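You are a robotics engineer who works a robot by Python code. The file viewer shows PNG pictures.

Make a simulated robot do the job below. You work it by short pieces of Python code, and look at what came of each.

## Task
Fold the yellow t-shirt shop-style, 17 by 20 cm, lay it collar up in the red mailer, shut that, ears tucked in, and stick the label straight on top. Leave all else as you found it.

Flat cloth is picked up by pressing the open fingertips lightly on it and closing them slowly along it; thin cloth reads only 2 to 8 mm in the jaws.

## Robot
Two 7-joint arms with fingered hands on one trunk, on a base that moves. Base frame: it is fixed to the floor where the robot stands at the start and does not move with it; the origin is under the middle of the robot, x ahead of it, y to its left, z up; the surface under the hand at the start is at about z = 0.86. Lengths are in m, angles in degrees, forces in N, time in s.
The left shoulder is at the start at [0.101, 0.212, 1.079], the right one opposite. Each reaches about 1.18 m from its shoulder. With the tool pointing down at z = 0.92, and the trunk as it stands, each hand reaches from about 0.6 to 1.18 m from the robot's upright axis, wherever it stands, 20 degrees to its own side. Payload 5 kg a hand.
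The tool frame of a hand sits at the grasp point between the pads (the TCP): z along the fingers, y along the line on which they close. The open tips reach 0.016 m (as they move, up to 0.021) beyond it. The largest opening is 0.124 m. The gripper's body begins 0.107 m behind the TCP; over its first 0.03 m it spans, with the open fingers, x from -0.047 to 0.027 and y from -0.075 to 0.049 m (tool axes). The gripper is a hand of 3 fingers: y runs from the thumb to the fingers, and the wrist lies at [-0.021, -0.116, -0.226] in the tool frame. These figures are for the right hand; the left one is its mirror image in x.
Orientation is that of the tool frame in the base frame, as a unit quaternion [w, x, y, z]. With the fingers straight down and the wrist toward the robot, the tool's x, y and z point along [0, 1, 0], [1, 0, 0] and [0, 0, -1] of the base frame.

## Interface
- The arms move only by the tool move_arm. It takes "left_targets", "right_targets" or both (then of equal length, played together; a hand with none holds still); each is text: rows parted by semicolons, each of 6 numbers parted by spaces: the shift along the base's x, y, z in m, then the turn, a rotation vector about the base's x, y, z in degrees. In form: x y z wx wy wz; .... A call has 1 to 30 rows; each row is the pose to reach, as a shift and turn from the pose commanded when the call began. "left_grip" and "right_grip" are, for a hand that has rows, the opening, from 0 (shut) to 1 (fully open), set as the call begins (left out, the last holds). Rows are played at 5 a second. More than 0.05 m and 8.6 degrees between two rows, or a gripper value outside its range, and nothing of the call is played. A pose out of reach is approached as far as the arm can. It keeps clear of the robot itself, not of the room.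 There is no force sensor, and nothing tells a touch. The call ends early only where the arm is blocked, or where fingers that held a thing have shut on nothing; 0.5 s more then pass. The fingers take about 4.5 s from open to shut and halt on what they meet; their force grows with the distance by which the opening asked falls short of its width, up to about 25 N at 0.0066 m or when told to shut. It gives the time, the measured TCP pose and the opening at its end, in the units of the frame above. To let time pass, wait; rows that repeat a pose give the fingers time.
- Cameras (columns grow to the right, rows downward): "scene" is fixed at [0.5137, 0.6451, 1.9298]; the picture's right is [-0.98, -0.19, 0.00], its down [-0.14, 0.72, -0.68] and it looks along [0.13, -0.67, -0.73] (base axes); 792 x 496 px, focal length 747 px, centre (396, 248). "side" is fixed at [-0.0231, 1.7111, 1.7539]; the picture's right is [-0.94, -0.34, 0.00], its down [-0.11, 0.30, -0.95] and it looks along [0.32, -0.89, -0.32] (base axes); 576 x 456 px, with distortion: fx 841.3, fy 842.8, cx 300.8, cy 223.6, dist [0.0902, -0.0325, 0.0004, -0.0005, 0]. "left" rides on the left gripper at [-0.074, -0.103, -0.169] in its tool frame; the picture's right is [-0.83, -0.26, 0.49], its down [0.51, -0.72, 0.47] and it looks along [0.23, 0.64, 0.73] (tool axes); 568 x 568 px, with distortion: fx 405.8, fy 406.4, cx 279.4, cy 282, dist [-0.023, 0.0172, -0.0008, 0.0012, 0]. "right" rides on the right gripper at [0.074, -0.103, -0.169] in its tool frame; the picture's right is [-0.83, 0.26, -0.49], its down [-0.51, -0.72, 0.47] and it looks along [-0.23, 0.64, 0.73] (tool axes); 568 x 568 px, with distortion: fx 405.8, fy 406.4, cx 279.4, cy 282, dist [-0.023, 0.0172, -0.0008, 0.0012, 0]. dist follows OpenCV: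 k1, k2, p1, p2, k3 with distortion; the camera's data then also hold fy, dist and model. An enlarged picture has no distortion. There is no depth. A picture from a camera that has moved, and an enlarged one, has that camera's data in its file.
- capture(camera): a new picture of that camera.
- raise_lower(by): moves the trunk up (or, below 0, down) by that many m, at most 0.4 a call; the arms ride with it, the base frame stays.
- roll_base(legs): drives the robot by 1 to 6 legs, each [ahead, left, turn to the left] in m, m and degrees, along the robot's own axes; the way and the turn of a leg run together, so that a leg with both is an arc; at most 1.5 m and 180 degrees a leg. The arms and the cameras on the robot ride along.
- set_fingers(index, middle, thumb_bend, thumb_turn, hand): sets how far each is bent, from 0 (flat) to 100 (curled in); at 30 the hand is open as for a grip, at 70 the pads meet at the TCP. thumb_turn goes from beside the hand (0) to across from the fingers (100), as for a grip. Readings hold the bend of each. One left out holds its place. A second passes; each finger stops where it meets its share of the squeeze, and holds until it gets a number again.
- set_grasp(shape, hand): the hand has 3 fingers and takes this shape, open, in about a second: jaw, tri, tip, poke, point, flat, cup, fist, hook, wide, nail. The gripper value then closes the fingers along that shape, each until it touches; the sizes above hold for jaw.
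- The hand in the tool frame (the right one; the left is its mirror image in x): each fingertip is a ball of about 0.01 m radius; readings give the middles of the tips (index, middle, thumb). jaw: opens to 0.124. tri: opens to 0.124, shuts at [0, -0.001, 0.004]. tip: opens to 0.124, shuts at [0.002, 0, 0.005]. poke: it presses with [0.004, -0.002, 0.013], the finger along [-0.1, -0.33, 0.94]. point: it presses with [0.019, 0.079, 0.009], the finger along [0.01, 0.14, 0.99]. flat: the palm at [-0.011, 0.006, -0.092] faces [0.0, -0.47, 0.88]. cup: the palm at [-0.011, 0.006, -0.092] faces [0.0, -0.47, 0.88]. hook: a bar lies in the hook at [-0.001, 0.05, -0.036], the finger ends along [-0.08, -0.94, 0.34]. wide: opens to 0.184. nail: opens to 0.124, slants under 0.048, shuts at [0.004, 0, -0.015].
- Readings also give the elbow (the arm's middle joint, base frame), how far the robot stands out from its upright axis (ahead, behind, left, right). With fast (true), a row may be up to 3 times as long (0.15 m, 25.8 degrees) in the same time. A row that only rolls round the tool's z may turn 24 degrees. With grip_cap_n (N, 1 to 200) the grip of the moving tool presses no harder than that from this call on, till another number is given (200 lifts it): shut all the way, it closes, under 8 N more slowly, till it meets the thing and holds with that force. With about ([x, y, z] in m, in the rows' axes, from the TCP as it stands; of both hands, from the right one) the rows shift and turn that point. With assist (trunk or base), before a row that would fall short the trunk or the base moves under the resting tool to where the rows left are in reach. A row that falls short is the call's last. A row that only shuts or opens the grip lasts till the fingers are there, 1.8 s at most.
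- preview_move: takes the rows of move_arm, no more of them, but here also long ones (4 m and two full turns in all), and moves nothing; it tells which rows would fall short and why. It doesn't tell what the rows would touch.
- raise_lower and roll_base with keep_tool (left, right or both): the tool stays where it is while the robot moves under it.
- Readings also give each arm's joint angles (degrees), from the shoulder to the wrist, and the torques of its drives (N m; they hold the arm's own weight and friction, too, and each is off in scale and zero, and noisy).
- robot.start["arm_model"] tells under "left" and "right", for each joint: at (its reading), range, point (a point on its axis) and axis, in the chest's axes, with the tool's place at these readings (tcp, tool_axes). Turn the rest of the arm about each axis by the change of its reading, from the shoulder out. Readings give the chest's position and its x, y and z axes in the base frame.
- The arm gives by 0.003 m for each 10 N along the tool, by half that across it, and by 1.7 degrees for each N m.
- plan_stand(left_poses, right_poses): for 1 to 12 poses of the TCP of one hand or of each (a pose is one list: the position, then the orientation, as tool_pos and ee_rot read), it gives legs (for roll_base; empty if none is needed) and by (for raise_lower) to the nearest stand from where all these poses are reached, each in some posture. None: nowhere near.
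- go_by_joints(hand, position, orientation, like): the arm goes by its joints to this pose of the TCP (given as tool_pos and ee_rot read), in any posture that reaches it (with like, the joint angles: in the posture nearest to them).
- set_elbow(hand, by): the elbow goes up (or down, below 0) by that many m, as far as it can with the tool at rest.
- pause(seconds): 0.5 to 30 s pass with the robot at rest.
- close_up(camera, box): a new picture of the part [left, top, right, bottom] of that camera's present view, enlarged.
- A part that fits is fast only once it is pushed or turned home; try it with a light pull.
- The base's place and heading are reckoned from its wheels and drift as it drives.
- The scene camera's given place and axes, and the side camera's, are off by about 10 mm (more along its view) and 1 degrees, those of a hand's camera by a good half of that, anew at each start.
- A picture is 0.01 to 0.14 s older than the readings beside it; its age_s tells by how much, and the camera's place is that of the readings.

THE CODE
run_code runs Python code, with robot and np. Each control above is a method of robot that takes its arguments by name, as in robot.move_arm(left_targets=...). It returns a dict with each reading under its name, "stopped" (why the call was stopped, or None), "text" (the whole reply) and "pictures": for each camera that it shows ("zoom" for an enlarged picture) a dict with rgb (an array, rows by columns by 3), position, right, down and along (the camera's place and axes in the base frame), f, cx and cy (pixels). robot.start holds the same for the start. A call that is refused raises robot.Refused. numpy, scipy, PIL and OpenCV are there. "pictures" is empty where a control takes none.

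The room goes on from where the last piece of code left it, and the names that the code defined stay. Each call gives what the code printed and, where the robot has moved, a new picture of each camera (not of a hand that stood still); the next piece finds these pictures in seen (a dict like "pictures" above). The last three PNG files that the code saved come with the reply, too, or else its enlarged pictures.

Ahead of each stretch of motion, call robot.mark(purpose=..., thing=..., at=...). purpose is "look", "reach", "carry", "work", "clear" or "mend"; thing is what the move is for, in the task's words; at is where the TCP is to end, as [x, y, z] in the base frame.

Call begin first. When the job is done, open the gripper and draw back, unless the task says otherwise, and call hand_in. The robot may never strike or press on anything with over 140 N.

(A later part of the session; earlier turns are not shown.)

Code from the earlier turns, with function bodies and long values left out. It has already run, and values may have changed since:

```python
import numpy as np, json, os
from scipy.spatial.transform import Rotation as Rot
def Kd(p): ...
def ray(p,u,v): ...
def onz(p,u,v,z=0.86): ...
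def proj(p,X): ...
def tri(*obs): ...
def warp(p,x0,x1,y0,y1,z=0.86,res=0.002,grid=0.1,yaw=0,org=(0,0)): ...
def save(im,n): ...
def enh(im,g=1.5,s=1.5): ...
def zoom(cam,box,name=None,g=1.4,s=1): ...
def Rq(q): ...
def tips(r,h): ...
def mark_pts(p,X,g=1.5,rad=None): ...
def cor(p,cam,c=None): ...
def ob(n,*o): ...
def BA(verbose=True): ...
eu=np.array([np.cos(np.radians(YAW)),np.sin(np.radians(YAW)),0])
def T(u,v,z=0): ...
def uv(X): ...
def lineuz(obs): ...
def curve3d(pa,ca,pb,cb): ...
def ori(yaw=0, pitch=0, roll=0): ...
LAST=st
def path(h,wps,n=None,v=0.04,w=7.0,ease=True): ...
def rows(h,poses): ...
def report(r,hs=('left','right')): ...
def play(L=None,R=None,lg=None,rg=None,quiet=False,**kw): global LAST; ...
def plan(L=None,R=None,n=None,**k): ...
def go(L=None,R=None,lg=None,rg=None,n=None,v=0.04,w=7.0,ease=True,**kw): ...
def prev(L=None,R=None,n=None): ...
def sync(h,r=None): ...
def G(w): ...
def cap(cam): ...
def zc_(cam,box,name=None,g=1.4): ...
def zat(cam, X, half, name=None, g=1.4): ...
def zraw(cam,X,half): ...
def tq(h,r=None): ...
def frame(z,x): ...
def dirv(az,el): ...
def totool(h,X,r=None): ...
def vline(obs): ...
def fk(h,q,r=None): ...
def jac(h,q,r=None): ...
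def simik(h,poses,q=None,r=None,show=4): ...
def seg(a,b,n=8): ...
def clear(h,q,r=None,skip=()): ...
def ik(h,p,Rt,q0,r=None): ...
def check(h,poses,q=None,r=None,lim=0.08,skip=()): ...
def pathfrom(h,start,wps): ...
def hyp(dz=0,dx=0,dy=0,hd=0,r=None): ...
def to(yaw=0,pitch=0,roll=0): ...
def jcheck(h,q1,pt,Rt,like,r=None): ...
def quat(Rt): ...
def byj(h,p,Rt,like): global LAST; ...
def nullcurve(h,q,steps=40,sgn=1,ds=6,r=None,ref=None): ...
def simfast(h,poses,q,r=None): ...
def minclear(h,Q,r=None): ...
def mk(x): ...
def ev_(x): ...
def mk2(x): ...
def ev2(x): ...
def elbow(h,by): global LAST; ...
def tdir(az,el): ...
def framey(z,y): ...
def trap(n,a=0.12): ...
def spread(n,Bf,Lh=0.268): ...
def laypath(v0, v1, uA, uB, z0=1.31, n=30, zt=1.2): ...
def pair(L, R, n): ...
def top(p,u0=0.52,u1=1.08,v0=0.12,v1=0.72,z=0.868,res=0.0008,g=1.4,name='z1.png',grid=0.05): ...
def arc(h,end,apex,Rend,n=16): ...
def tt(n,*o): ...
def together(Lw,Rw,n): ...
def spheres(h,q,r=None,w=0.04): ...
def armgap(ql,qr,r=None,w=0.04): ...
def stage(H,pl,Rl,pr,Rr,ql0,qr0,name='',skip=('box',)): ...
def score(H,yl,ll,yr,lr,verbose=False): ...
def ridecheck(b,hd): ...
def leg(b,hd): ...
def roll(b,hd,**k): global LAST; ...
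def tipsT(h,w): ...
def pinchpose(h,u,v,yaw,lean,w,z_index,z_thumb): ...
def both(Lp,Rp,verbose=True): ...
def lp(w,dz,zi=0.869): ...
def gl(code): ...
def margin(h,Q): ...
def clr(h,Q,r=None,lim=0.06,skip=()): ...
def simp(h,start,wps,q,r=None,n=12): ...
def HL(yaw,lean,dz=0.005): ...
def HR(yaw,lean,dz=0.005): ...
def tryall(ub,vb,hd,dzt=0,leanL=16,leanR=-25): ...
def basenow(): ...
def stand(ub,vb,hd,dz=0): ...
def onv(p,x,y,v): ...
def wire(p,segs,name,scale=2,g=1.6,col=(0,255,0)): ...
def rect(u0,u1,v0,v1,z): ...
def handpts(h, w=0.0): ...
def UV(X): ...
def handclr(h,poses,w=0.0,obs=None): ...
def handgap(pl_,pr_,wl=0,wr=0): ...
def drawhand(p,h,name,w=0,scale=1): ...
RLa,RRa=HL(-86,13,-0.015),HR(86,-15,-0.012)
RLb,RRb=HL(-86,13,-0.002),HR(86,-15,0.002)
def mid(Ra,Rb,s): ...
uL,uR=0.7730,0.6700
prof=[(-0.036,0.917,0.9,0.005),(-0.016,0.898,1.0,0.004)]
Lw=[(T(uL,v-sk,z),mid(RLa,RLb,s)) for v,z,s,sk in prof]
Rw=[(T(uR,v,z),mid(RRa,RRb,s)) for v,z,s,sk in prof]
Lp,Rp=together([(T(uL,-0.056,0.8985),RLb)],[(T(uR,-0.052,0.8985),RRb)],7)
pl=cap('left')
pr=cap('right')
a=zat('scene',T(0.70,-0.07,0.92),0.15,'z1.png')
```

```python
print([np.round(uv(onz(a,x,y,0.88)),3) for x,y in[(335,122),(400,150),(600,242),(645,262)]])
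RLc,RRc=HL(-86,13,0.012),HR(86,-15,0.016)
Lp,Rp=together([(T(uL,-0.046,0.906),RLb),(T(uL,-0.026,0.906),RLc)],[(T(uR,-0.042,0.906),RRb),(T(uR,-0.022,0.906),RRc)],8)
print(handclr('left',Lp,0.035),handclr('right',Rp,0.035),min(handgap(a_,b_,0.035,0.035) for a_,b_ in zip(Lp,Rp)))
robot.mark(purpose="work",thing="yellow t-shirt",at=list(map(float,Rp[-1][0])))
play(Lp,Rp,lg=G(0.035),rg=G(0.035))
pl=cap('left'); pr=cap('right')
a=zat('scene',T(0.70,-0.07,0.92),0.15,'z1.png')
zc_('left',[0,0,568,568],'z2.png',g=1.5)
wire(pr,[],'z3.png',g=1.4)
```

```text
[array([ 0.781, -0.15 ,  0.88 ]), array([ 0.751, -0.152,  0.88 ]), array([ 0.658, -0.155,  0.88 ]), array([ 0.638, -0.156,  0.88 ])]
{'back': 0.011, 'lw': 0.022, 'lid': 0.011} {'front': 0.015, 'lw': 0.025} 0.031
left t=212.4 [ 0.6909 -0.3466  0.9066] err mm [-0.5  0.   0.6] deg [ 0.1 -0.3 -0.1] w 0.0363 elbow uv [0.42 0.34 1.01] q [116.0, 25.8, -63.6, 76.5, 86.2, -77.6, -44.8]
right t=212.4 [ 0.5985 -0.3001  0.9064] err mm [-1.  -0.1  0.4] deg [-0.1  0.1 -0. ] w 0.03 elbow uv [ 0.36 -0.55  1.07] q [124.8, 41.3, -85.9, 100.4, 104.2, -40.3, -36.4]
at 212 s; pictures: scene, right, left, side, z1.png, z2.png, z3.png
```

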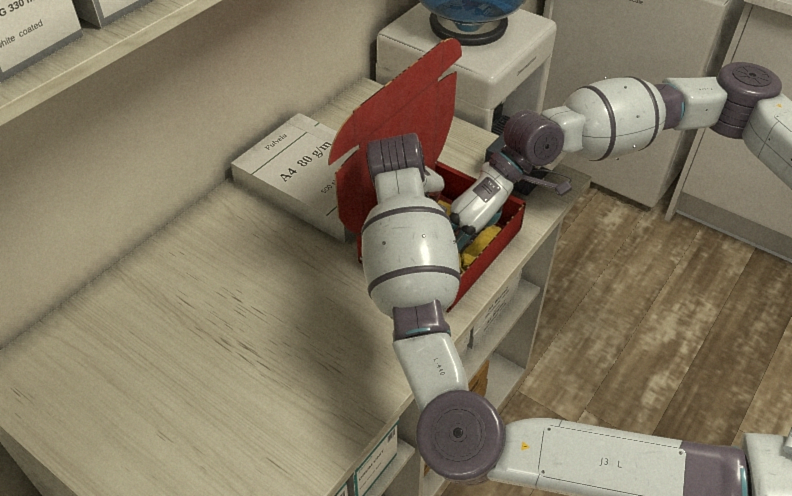

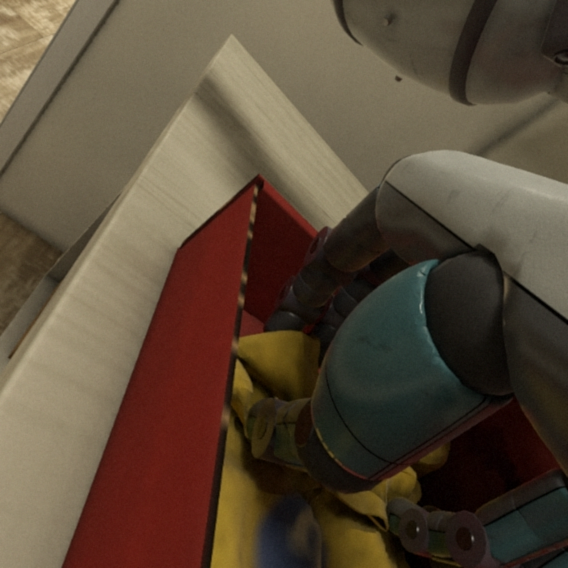

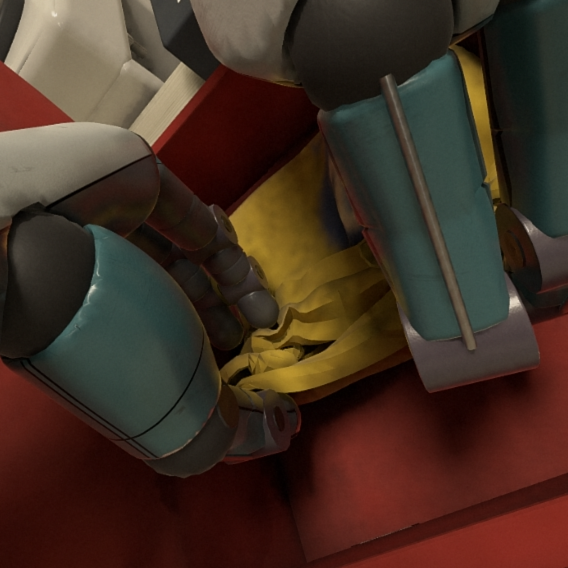

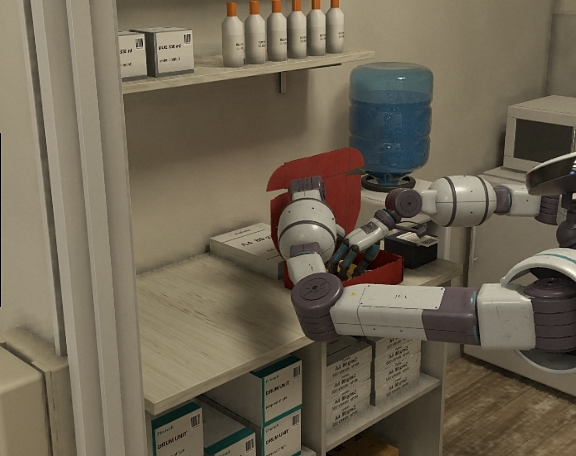

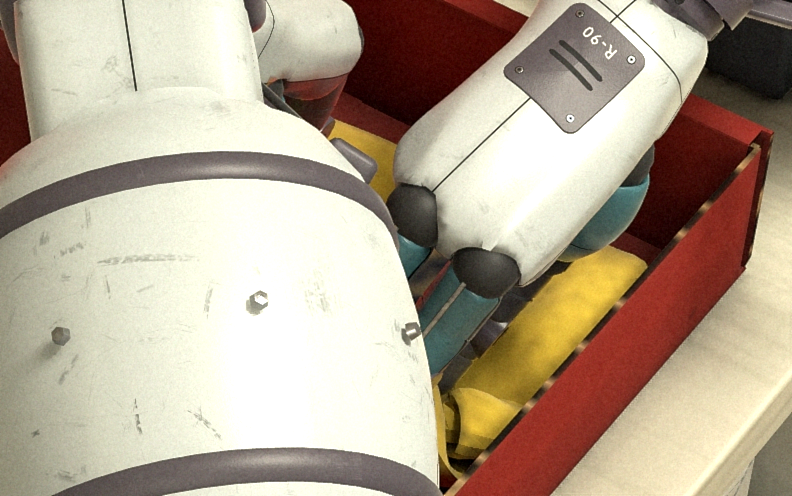

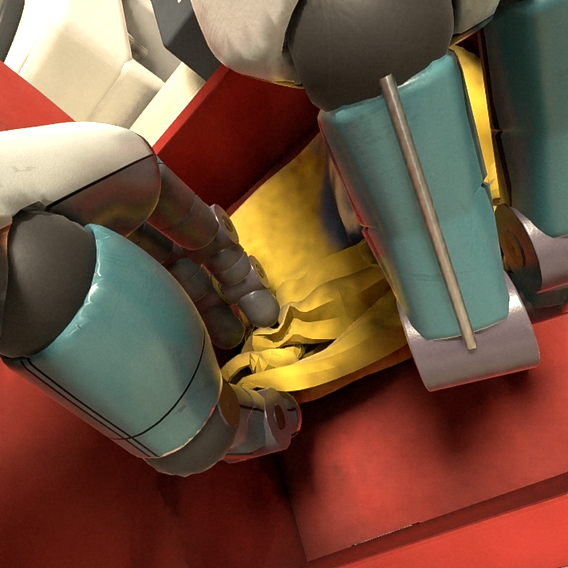

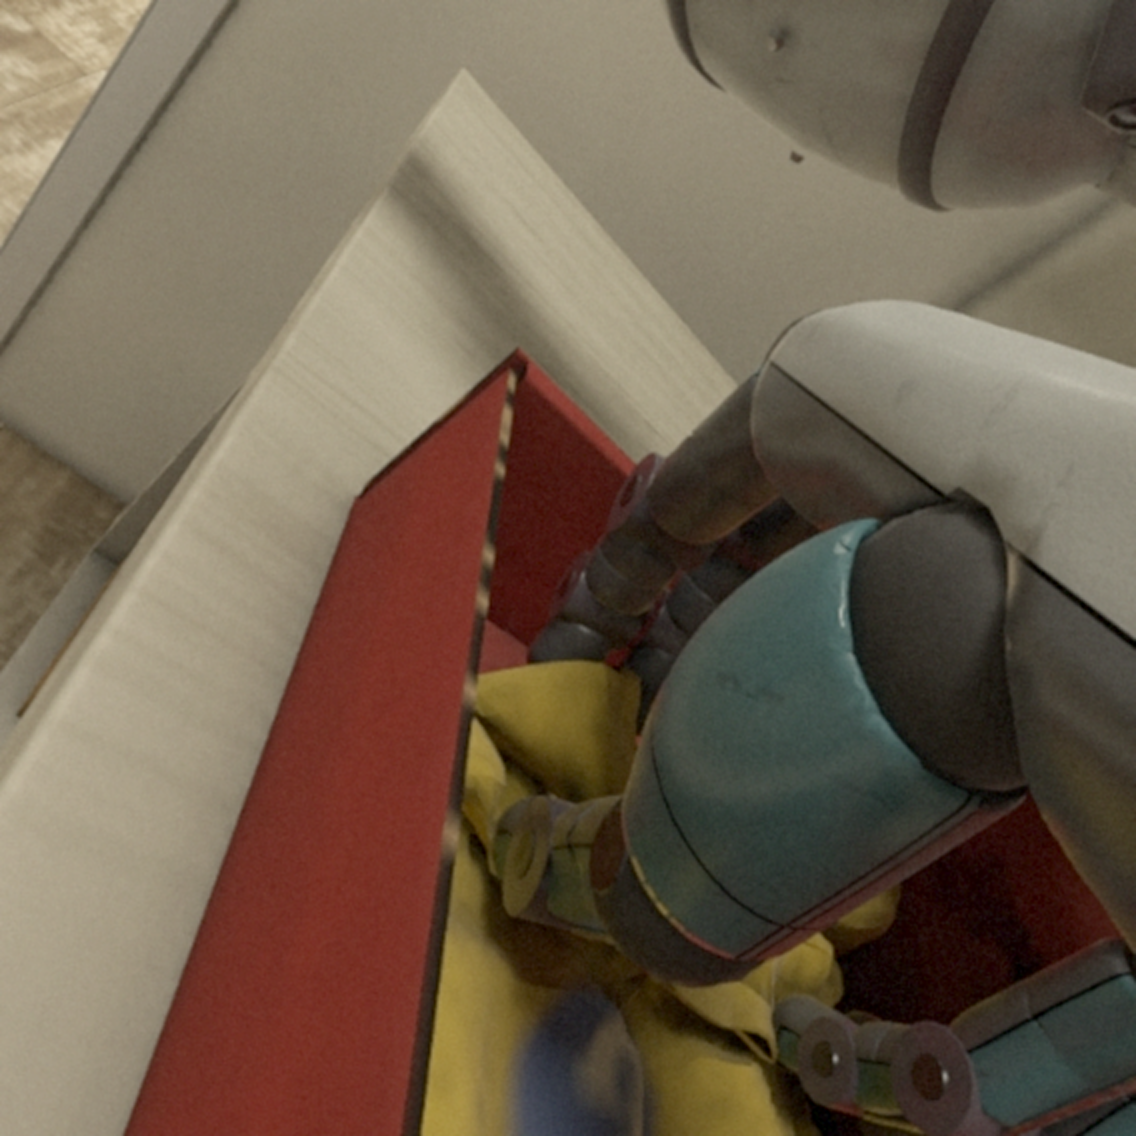

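```python
zc_('left',[200,220,420,440],'z1.png',g=1.7)
zc_('right',[220,330,458,568],'z2.png',g=1.8)
for h in ('left','right'):
    print(h, [np.round(uv(t),3) for t in tips(LAST,h)], LAST[h+'_width'], LAST[h+'_bend'])
def tilt(R_,deg): return Rot.from_rotvec(eu*np.radians(deg))*R_
for dg in (10,20,25):
  for vv in (0.0,0.01,0.02):
    PL=(T(uL,vv,0.908),tilt(RLc,dg));PR=(T(uR,vv,0.908),tilt(RRc,dg))
    tl_=[np.round(uv(PL[0]+PL[1].apply(t)),3) for t in LAST['left_fingertips']];tr_=[np.round(uv(PR[0]+PR[1].apply(t)),3) for t in LAST['right_fingertips']]
    print(dg,vv,handclr('left',[PL],0.035),handclr('right',[PR],0.035),tl_[0],tl_[2],tr_[2],tr_[0])
```

```text
left [array([ 0.767, -0.052,  0.897]), array([ 0.791, -0.051,  0.902]), array([0.771, 0.002, 0.906])] 0.0363 [59.0, 59.0, 58.0, 100.0]
right [array([0.664, 0.003, 0.906]), array([ 0.687, -0.   ,  0.914]), array([ 0.668, -0.045,  0.897])] 0.03 [61.0, 61.0, 60.0, 100.0]
10 0.0 {'back': 0.011, 'lw': 0.005, 'lid': 0.011} {'front': 0.01, 'lw': 0.011} [ 0.768 -0.023  0.894] [0.772 0.028 0.912] [ 0.669 -0.02   0.895] [0.665 0.025 0.912]
10 0.01 {'back': 0.011, 'lw': -0.005, 'lid': 0.011} {'front': 0.01, 'lw': 0.001} [ 0.768 -0.013  0.894] [0.772 0.038 0.912] [ 0.669 -0.01   0.895] [0.665 0.035 0.912]
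10 0.02 {'back': 0.011, 'lw': -0.014, 'lid': 0.011} {'front': 0.01, 'lw': -0.009} [ 0.768 -0.003  0.894] [0.772 0.048 0.912] [ 0.669 -0.     0.895] [0.665 0.045 0.912]
20 0.0 {'back': 0.011, 'lw': 0.011, 'lid': 0.012} {'front': 0.004, 'lw': 0.018} [ 0.768 -0.021  0.89 ] [0.772 0.027 0.917] [ 0.669 -0.018  0.891] [0.665 0.024 0.916]
20 0.01 {'back': 0.011, 'lw': 0.002, 'lid': 0.012} {'front': 0.004, 'lw': 0.008} [ 0.768 -0.011  0.89 ] [0.772 0.037 0.917] [ 0.669 -0.008  0.891] [0.665 0.034 0.916]
20 0.02 {'back': 0.011, 'lw': -0.007, 'lid': 0.012} {'front': 0.004, 'lw': -0.002} [ 0.768 -0.001  0.89 ] [0.772 0.047 0.917] [0.669 0.002 0.891] [0.665 0.044 0.916]
25 0.0 {'back': 0.011, 'lw': 0.015, 'lid': 0.014} {'front': 0.002, 'lw': 0.02, 'rw': 0.027} [ 0.768 -0.019  0.888] [0.772 0.026 0.919] [ 0.669 -0.016  0.89 ] [0.665 0.023 0.918]
25 0.01 {'back': 0.011, 'lw': 0.006, 'lid': 0.014} {'front': 0.002, 'lw': 0.01, 'rw': 0.027} [ 0.768 -0.009  0.888] [0.772 0.036 0.919] [ 0.669 -0.006  0.89 ] [0.665 0.033 0.918]
25 0.02 {'back': 0.011, 'lw': -0.004, 'lid': 0.014} {'front': 0.002, 'lw': 0.0, 'rw': 0.029} [0.768 0.001 0.888] [0.772 0.046 0.919] [0.669 0.004 0.89 ] [0.665 0.043 0.918]
at 212 s; pictures: z1.png, z2.png
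```

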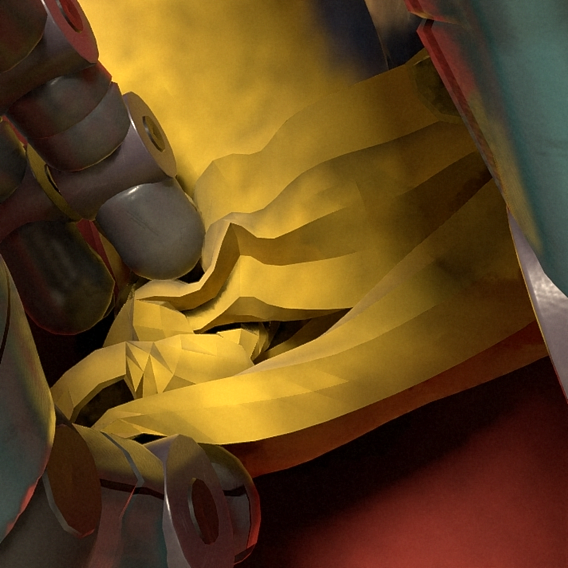

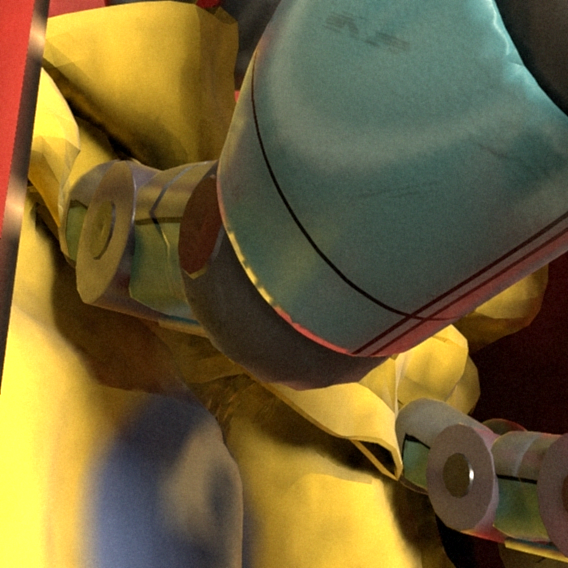

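```python
RLd=tilt(RLc,20); RRd=tilt(HR(86,-12,0.016),20)
Lp,Rp=together([(T(uL,-0.008,0.911),tilt(RLc,11)),(T(uL,0.007,0.916),RLd)],[(T(uR+0.001,-0.004,0.910),tilt(HR(86,-13,0.016),11)),(T(uR+0.002,0.011,0.915),RRd)],9)
print(handclr('left',Lp,0.035),handclr('right',Rp,0.035),min(handgap(a_,b_,0.035,0.035) for a_,b_ in zip(Lp,Rp)))
both(Lp,Rp)
```

```text
{'back': 0.011, 'lw': 0.007, 'lid': 0.011} {'front': 0.013, 'lw': 0.008} 0.027
left q [123.  22. -72.  74.  79. -89. -44.] err 0.000 margin 26 (J6) {'lid': (0.008, 'finger'), 'box': (-0.014, 'finger'), 'lid2': (0.008, 'finger')}
right q [111.  41. -74.  98. 120. -32. -52.] err 0.000 margin 43 (J4) {'box': (-0.016, 'thumb'), 'disp': (0.026, 'fore')}
gap (0.033, 'hand', 'hand') clear 0.008 every row is in reach
at 212 s; pictures: scene, side
```

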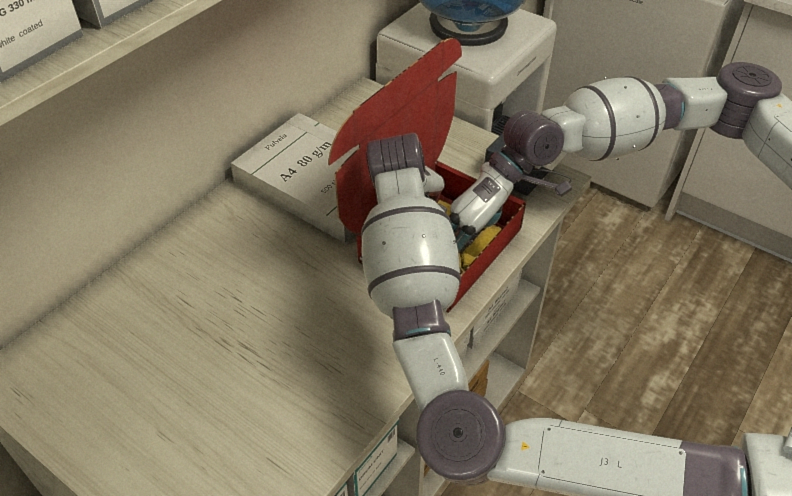

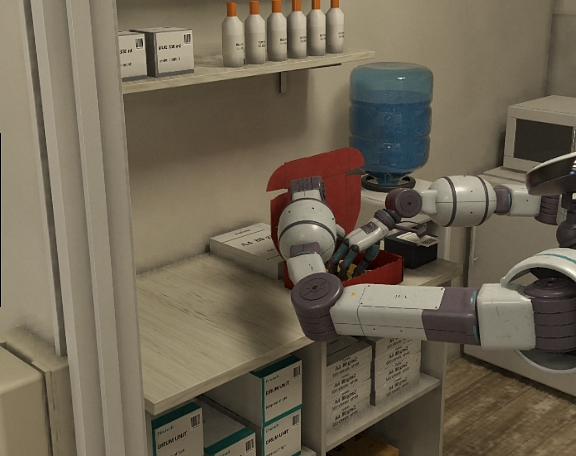

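```python
RRd=tilt(HR(86,-12,0.016),14)
Lp,Rp=together([(T(uL,-0.008,0.911),tilt(RLc,11)),(T(uL,0.007,0.916),RLd)],[(T(uR+0.001,-0.005,0.909),tilt(HR(86,-13,0.016),8)),(T(uR+0.002,0.009,0.913),RRd)],9)
print(handclr('left',Lp,0.035),handclr('right',Rp,0.035),min(handgap(a_,b_,0.035,0.035) for a_,b_ in zip(Lp,Rp)))
check('right',Rp)
play(Lp,Rp)
pl=cap('left'); pr=cap('right')
a=zat('scene',T(0.70,-0.05,0.92),0.15,'z1.png')
zc_('left',[150,170,450,470],'z2.png',g=1.7)
zc_('right',[200,300,468,568],'z3.png',g=1.7)
```

```text
{'back': 0.011, 'lw': 0.007, 'lid': 0.011} {'front': 0.015, 'lw': 0.006} 0.027
right q [116.  41. -78.  98. 115. -35. -46.] err 0.000 margin 43 (J4) {'box': (-0.014, 'thumb'), 'table': (0.054, 'thumb'), 'disp': (0.044, 'fore')}
left t=214.6 [ 0.7048 -0.3164  0.9166] err mm [-0.4  0.3  0.6] deg [0.1 0.2 0.1] w 0.0363 elbow uv [0.43 0.31 1.06] q [122.6, 22.3, -71.4, 73.7, 78.9, -89.4, -44.1]
right t=214.6 [ 0.6134 -0.2723  0.9124] err mm [-0.9  0.3 -0.6] deg [-0.1 -0.1 -0.1] w 0.0353 elbow uv [ 0.36 -0.55  1.01] q [115.2, 40.5, -77.3, 98.3, 114.3, -34.9, -45.5]
at 215 s; pictures: scene, right, left, side, z1.png, z2.png, z3.png
```

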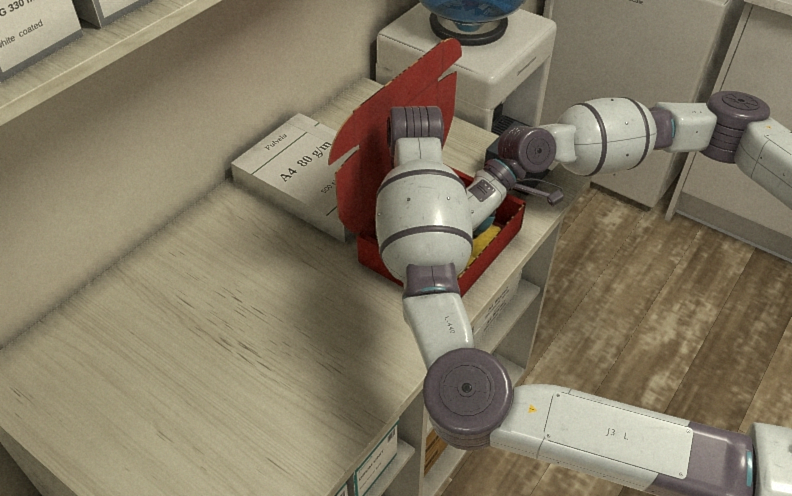

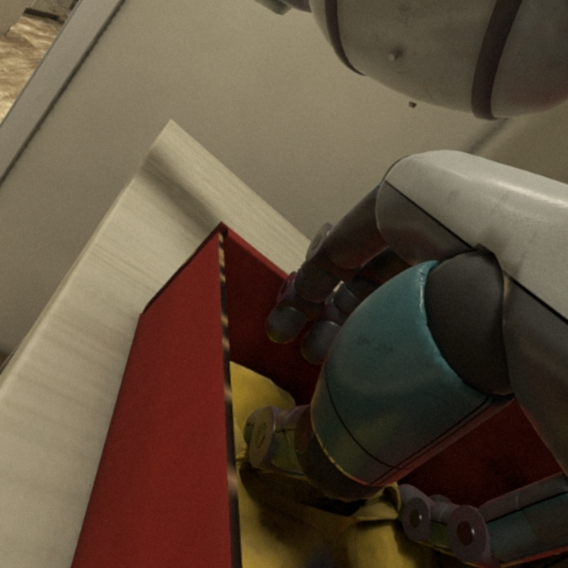

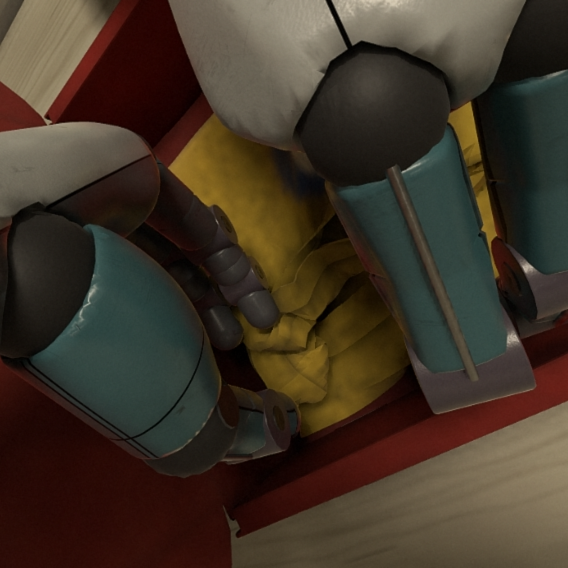

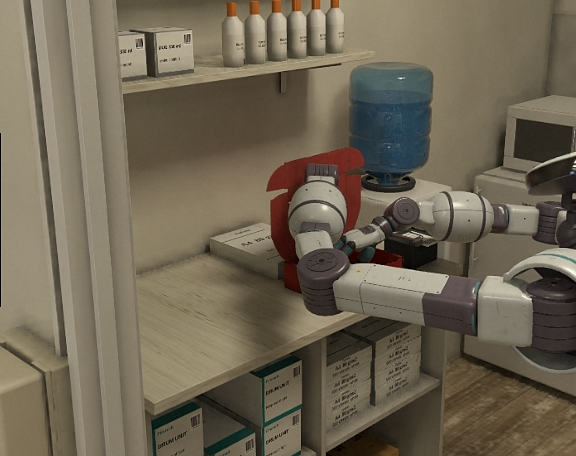

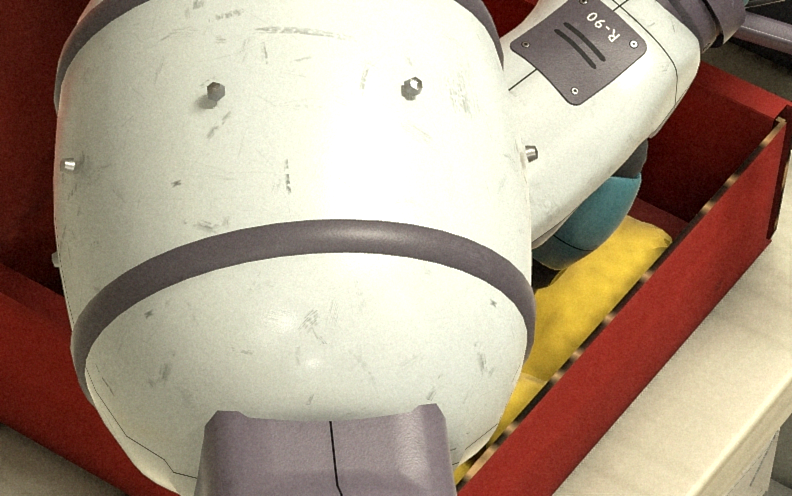

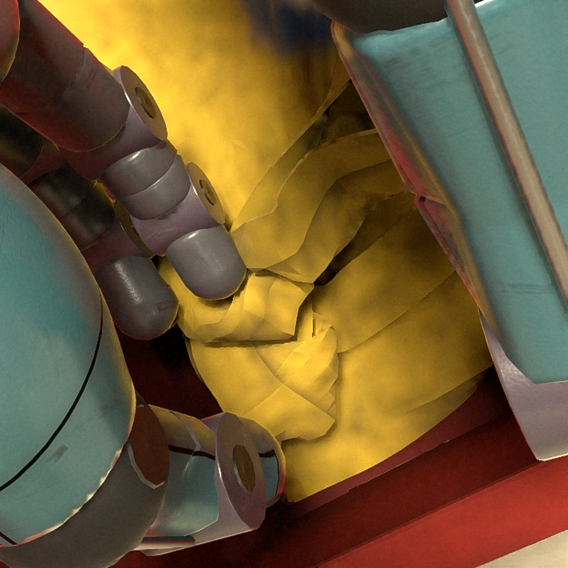

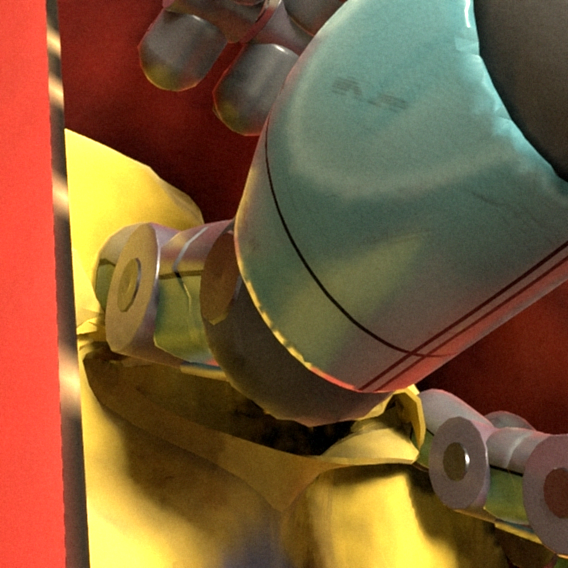

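```python
top(pl,0.60,0.83,-0.20,0.08,z=0.880,res=0.0003,name='z1.png',grid=0.02,g=1.7)
top(pr,0.60,0.83,-0.20,0.08,z=0.885,res=0.0003,name='z2.png',grid=0.02,g=1.7)
print([np.round(uv(onz(a,x,y,0.88)),3) for x,y in[(630,217),(668,240),(535,378),(460,475)]])
for h in ('left','right'):
    print(h, [np.round(uv(t),3) for t in tips(LAST,h)], LAST[h+'_width'], LAST[h+'_bend'])
print(uv(pl['position']),uv(pr['position']))
```

```text
[array([ 0.657, -0.155,  0.88 ]), array([ 0.638, -0.153,  0.88 ]), array([ 0.641, -0.059,  0.88 ]), array([ 0.637, -0.   ,  0.88 ])]
left [array([ 0.767, -0.014,  0.899]), array([ 0.791, -0.015,  0.904]), array([0.771, 0.034, 0.926])] 0.0363 [59.0, 59.0, 58.0, 100.0]
right [array([0.666, 0.037, 0.92 ]), array([0.689, 0.033, 0.925]), array([ 0.67 , -0.015,  0.895])] 0.0353 [59.0, 59.0, 58.0, 100.0]
[0.6581 0.025  1.0813] [ 0.5582 -0.1408  0.9954]
at 215 s; pictures: z1.png, z2.png
```

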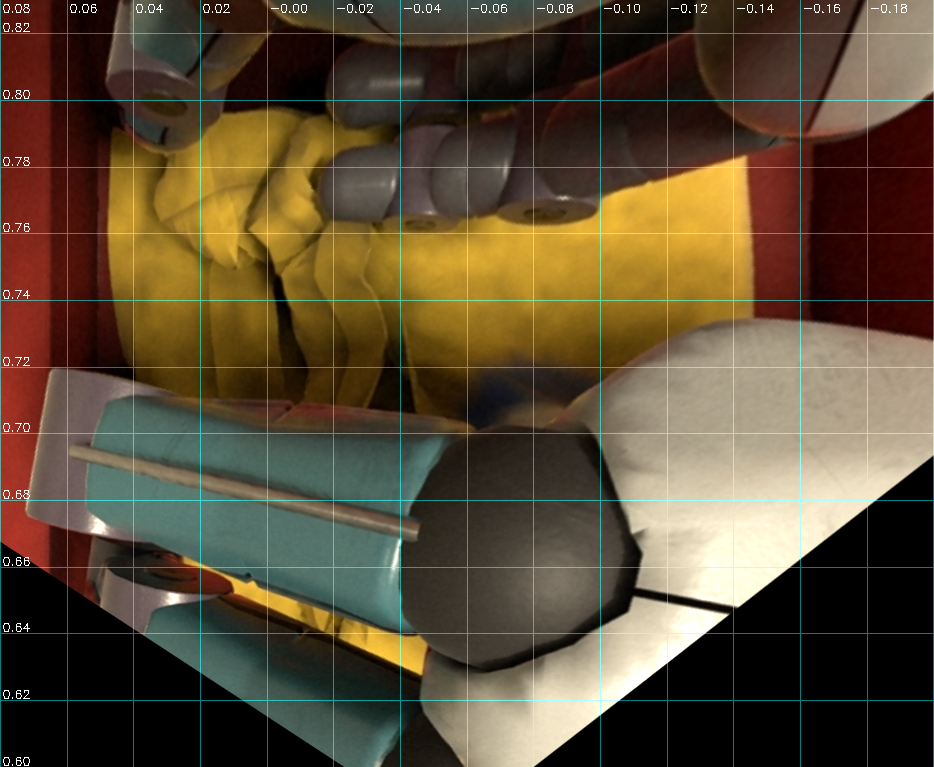

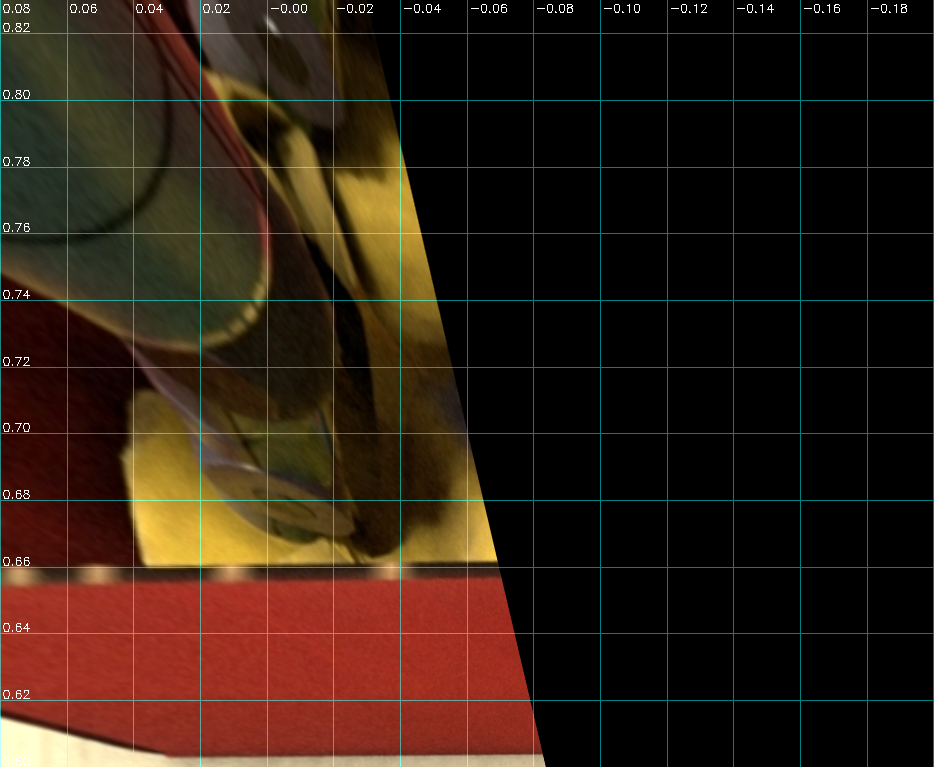

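```python
robot.mark(purpose="clear",thing="yellow t-shirt",at=list(map(float,T(0.668,-0.02,0.985))))
RLe2=tilt(RLc,-4); RRe2=HR(86,-15,0.004)
Lp,Rp=together([(T(uL,0.008,0.932),tilt(RLc,14)),(T(0.770,0.004,0.962),RLe2)],[(T(uR+0.002,0.010,0.932),tilt(HR(86,-13,0.016),9)),(T(0.664,-0.025,0.992),RRe2)],9)
print(handclr('left',Lp,0.035),handclr('right',Rp,0.035),min(handgap(a_,b_,0.035,0.035) for a_,b_ in zip(Lp,Rp)))
both(Lp,Rp)
```

```text
{'back': 0.011, 'lw': 0.007, 'lid': 0.011} {'front': 0.016, 'lw': 0.005} 0.027
left q [117.  28. -59.  77.  90. -80. -46.] err 0.000 margin 26 (J6) {'lid': (0.008, 'finger'), 'box': (-0.014, 'finger'), 'lid2': (0.008, 'finger')}
right q [135.  38. -86.  98. 105. -53. -31.] err 0.000 margin 35 (J1) {'box': (-0.014, 'thumb'), 'disp': (0.045, 'fore')}
gap (0.034, 'hand', 'hand') clear 0.008 every row is in reach
at 215 s; pictures: scene, side
```

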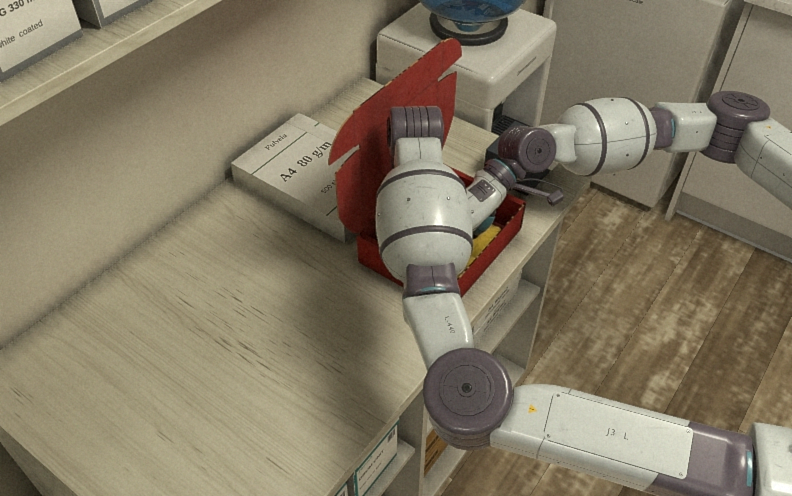

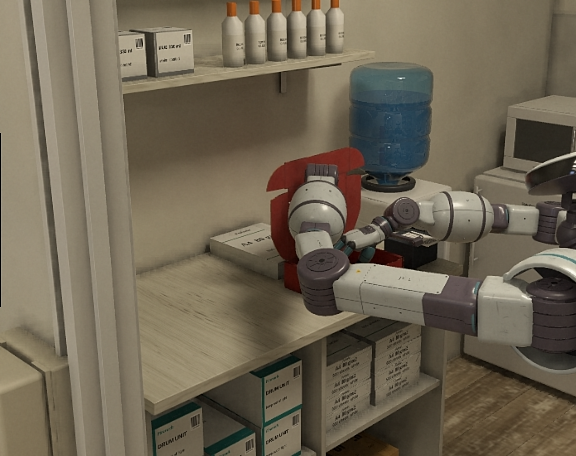

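```python
play(Lp,Rp)
pl=cap('left'); pr=cap('right')
a=zat('scene',T(0.70,-0.05,0.90),0.14,'z1.png')
zc_('left',[150,130,568,548],'z2.png',g=1.7)
zc_('right',[100,220,448,568],'z3.png',g=1.7)
```

```text
left t=216.9 [ 0.7005 -0.3181  0.963 ] err mm [-0.7  0.   1. ] deg [ 0.1 -0.1  0.1] w 0.036 elbow uv [0.41 0.36 1.03] q [117.5, 28.5, -59.8, 76.8, 90.7, -79.6, -45.8]
right t=216.9 [ 0.5922 -0.3005  0.9923] err mm [-0.6 -0.3  0.3] deg [ 0.1 -0.1  0. ] w 0.0356 elbow uv [ 0.38 -0.53  1.14] q [134.6, 37.9, -86.2, 98.3, 104.8, -52.6, -31.0]
at 217 s; pictures: scene, right, left, side, z1.png, z2.png, z3.png
```

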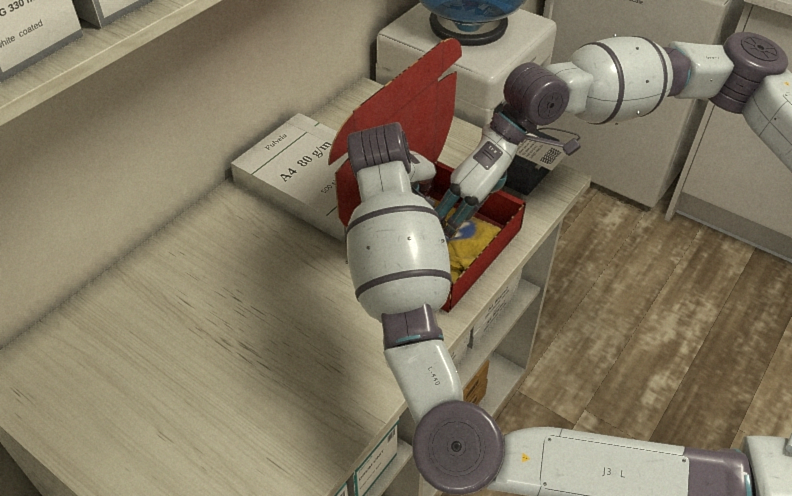

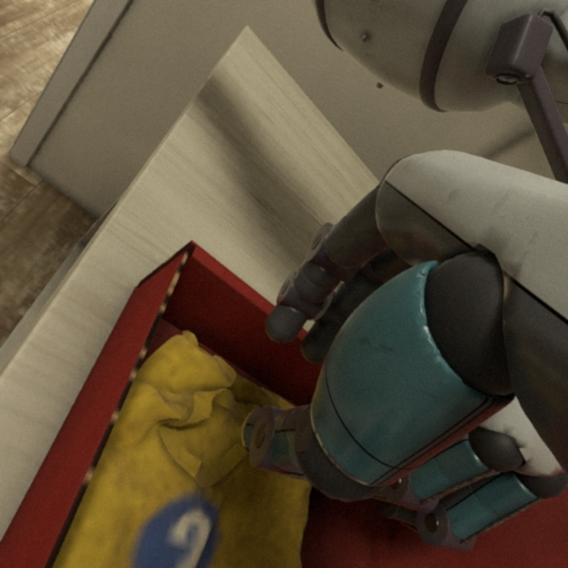

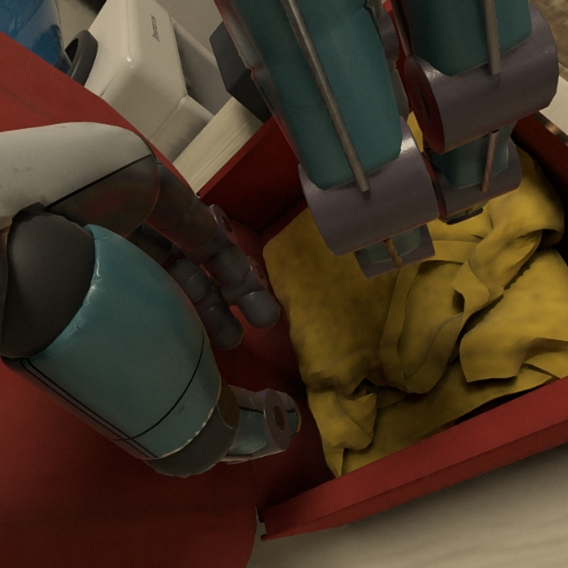

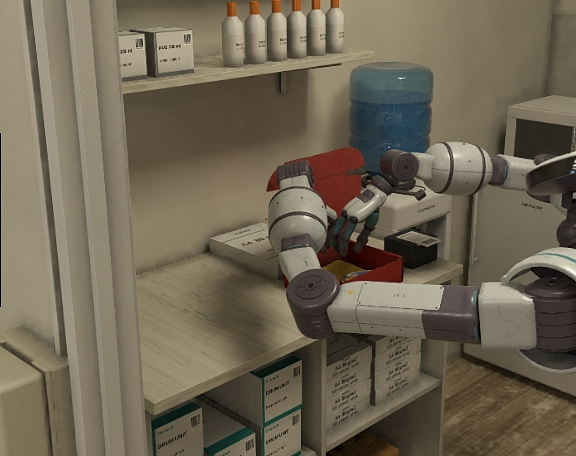

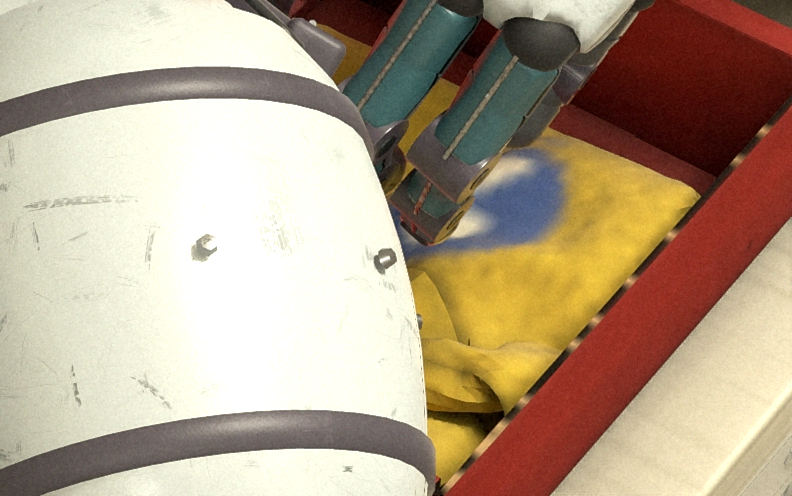

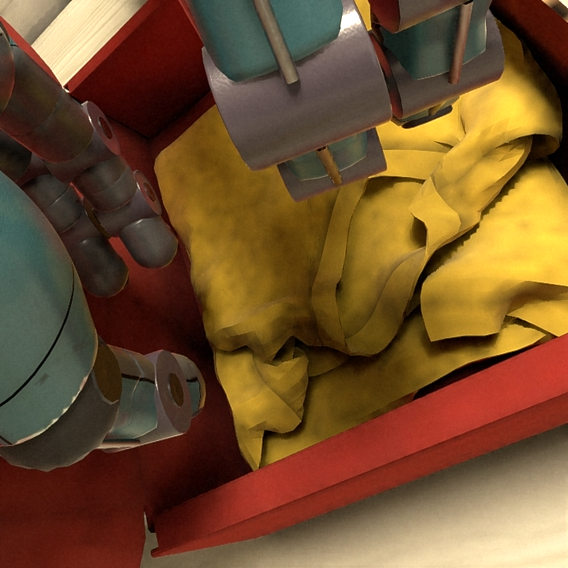

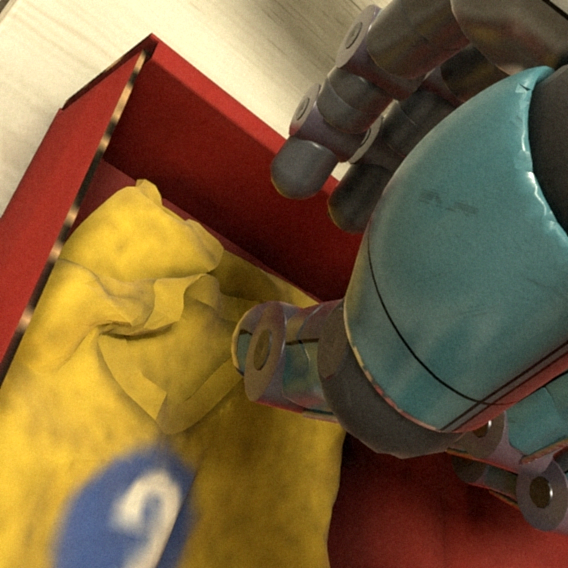

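```python
top(pl,0.60,0.83,-0.20,0.08,z=0.882,res=0.0003,name='z1.png',grid=0.02,g=1.7)
top(pr,0.60,0.83,-0.20,0.08,z=0.882,res=0.0003,name='z2.png',grid=0.02,g=1.7)
top(a,0.60,0.83,-0.20,0.08,z=0.882,res=0.0003,name='z3.png',grid=0.02,g=1.2)
print(uv(pl['position']),uv(pr['position']))
```

```text
[0.6541 0.0868 1.1058] [ 0.5448 -0.1304  1.1231]
at 217 s; pictures: z1.png, z2.png, z3.png
```

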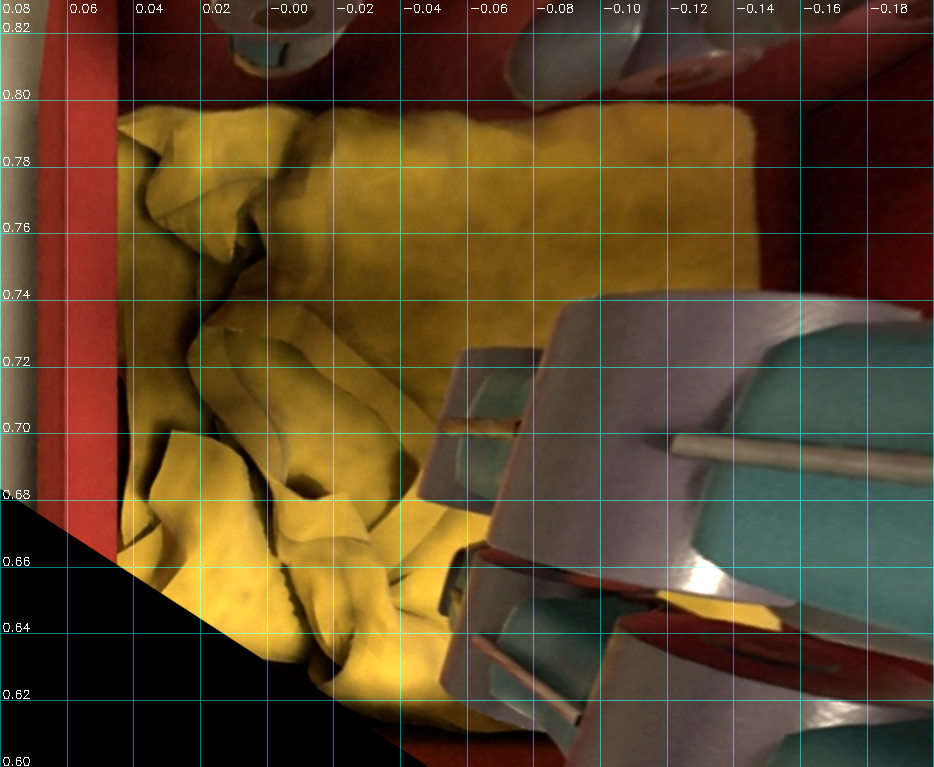

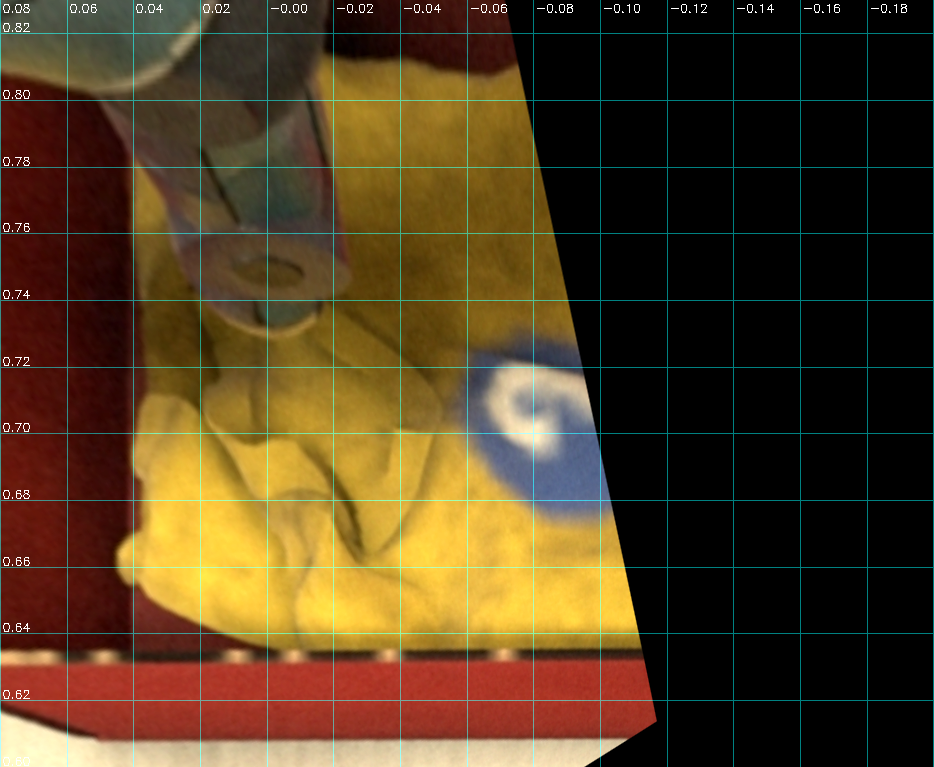

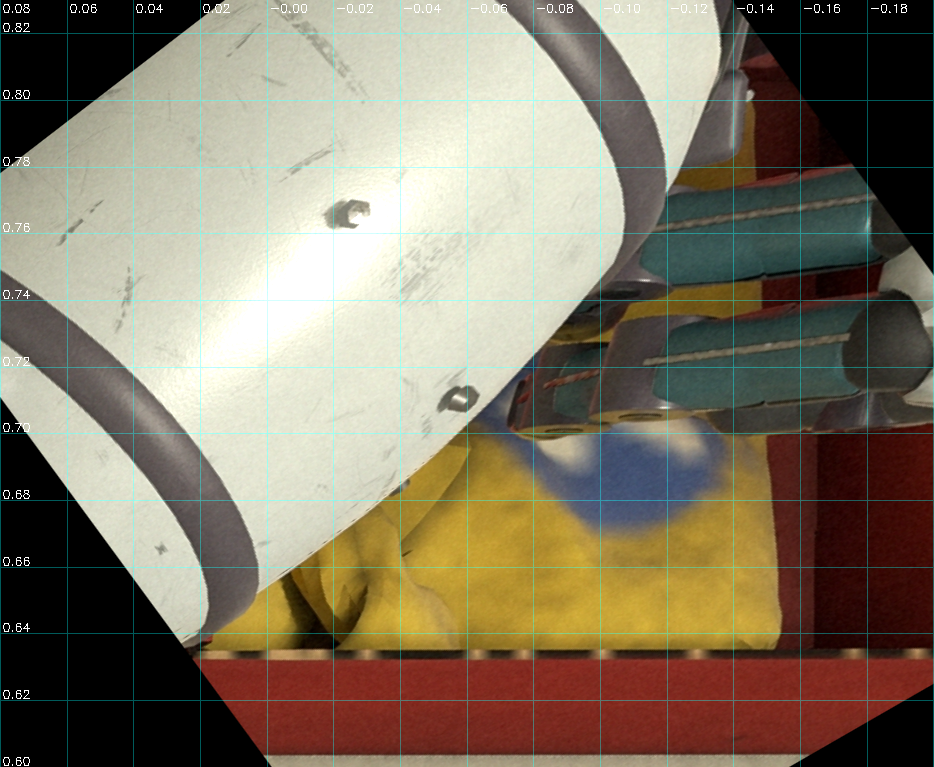

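```python
pP,RP,tP=pinchpose('right',0.714,-0.047,88,-5,0.035,0.882,0.882)
print(np.round(uv(pP),4),tP)
RLw=tilt(RLc,-8)
Lw=[(T(0.762,0.06,1.015),RLw),(T(0.758,0.105,1.04),RLw),(T(0.758,0.108,1.042),RLw)]
Rw=[(T(0.678,-0.04,0.975),mid(RRe2,RP,0.3)),(pP+[0,0,0.035],RP),(pP,RP)]
Lp,Rp=together(Lw,Rw,14)
print(handclr('left',Lp,0.035),handclr('right',Rp,0.035),min(handgap(a_,b_,0.035,0.035) for a_,b_ in zip(Lp,Rp)))
both(Lp,Rp)
for tl_ in (15,20,25,30):
  for vv,zz in ((0.015,0.905),(0.022,0.905),(0.022,0.915)):
    P_=(T(0.722,vv,zz),tilt(HR(88,-5,0.003),tl_)); print(tl_,vv,zz,handclr('right',[P_],0.0),handclr('right',[P_],0.02))
```

```text
[ 0.7179 -0.0469  0.8864] 2.897556572147804
{'back': 0.027, 'lw': 0.023, 'lid': 0.014} {'lw': 0.036} 0.025
left q [120.  36. -54.  76.  98. -85. -51.] err 0.000 margin 29 (J6) {'lid': (0.012, 'finger'), 'box': (0.012, 'tip'), 'lid2': (0.012, 'finger')}
right q [127.  32. -87.  82. 113. -60. -45.] err 0.000 margin 35 (J1) {'lid': (0.034, 'fore'), 'box': (-0.014, 'thumb'), 'lid2': (0.034, 'fore')}
gap (0.031, 'finger', 'finger') clear 0.012 every row is in reach
15 0.015 0.905 {'lw': 0.004} {'lw': -0.001}
15 0.022 0.905 {'lw': -0.002} {'lw': -0.008}
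15 0.022 0.915 {'lw': 0.0} {'lw': -0.005}
20 0.015 0.905 {'lw': 0.008} {'lw': 0.002}
20 0.022 0.905 {'lw': 0.001} {'lw': -0.005}
20 0.022 0.915 {'lw': 0.003} {'lw': -0.002}
25 0.015 0.905 {'lw': 0.011} {'lw': 0.005}
25 0.022 0.905 {'lw': 0.005} {'lw': -0.002}
25 0.022 0.915 {'lw': 0.006} {'lw': 0.0}
30 0.015 0.905 {'front': 0.029, 'lw': 0.014, 'rw': 0.033} {'front': 0.029, 'lw': 0.008, 'rw': 0.033}
30 0.022 0.905 {'front': 0.029, 'lw': 0.007, 'rw': 0.037} {'front': 0.029, 'lw': 0.001, 'rw': 0.037}
30 0.022 0.915 {'front': 0.039, 'lw': 0.008} {'front': 0.039, 'lw': 0.002}
at 217 s; pictures: scene, side
```

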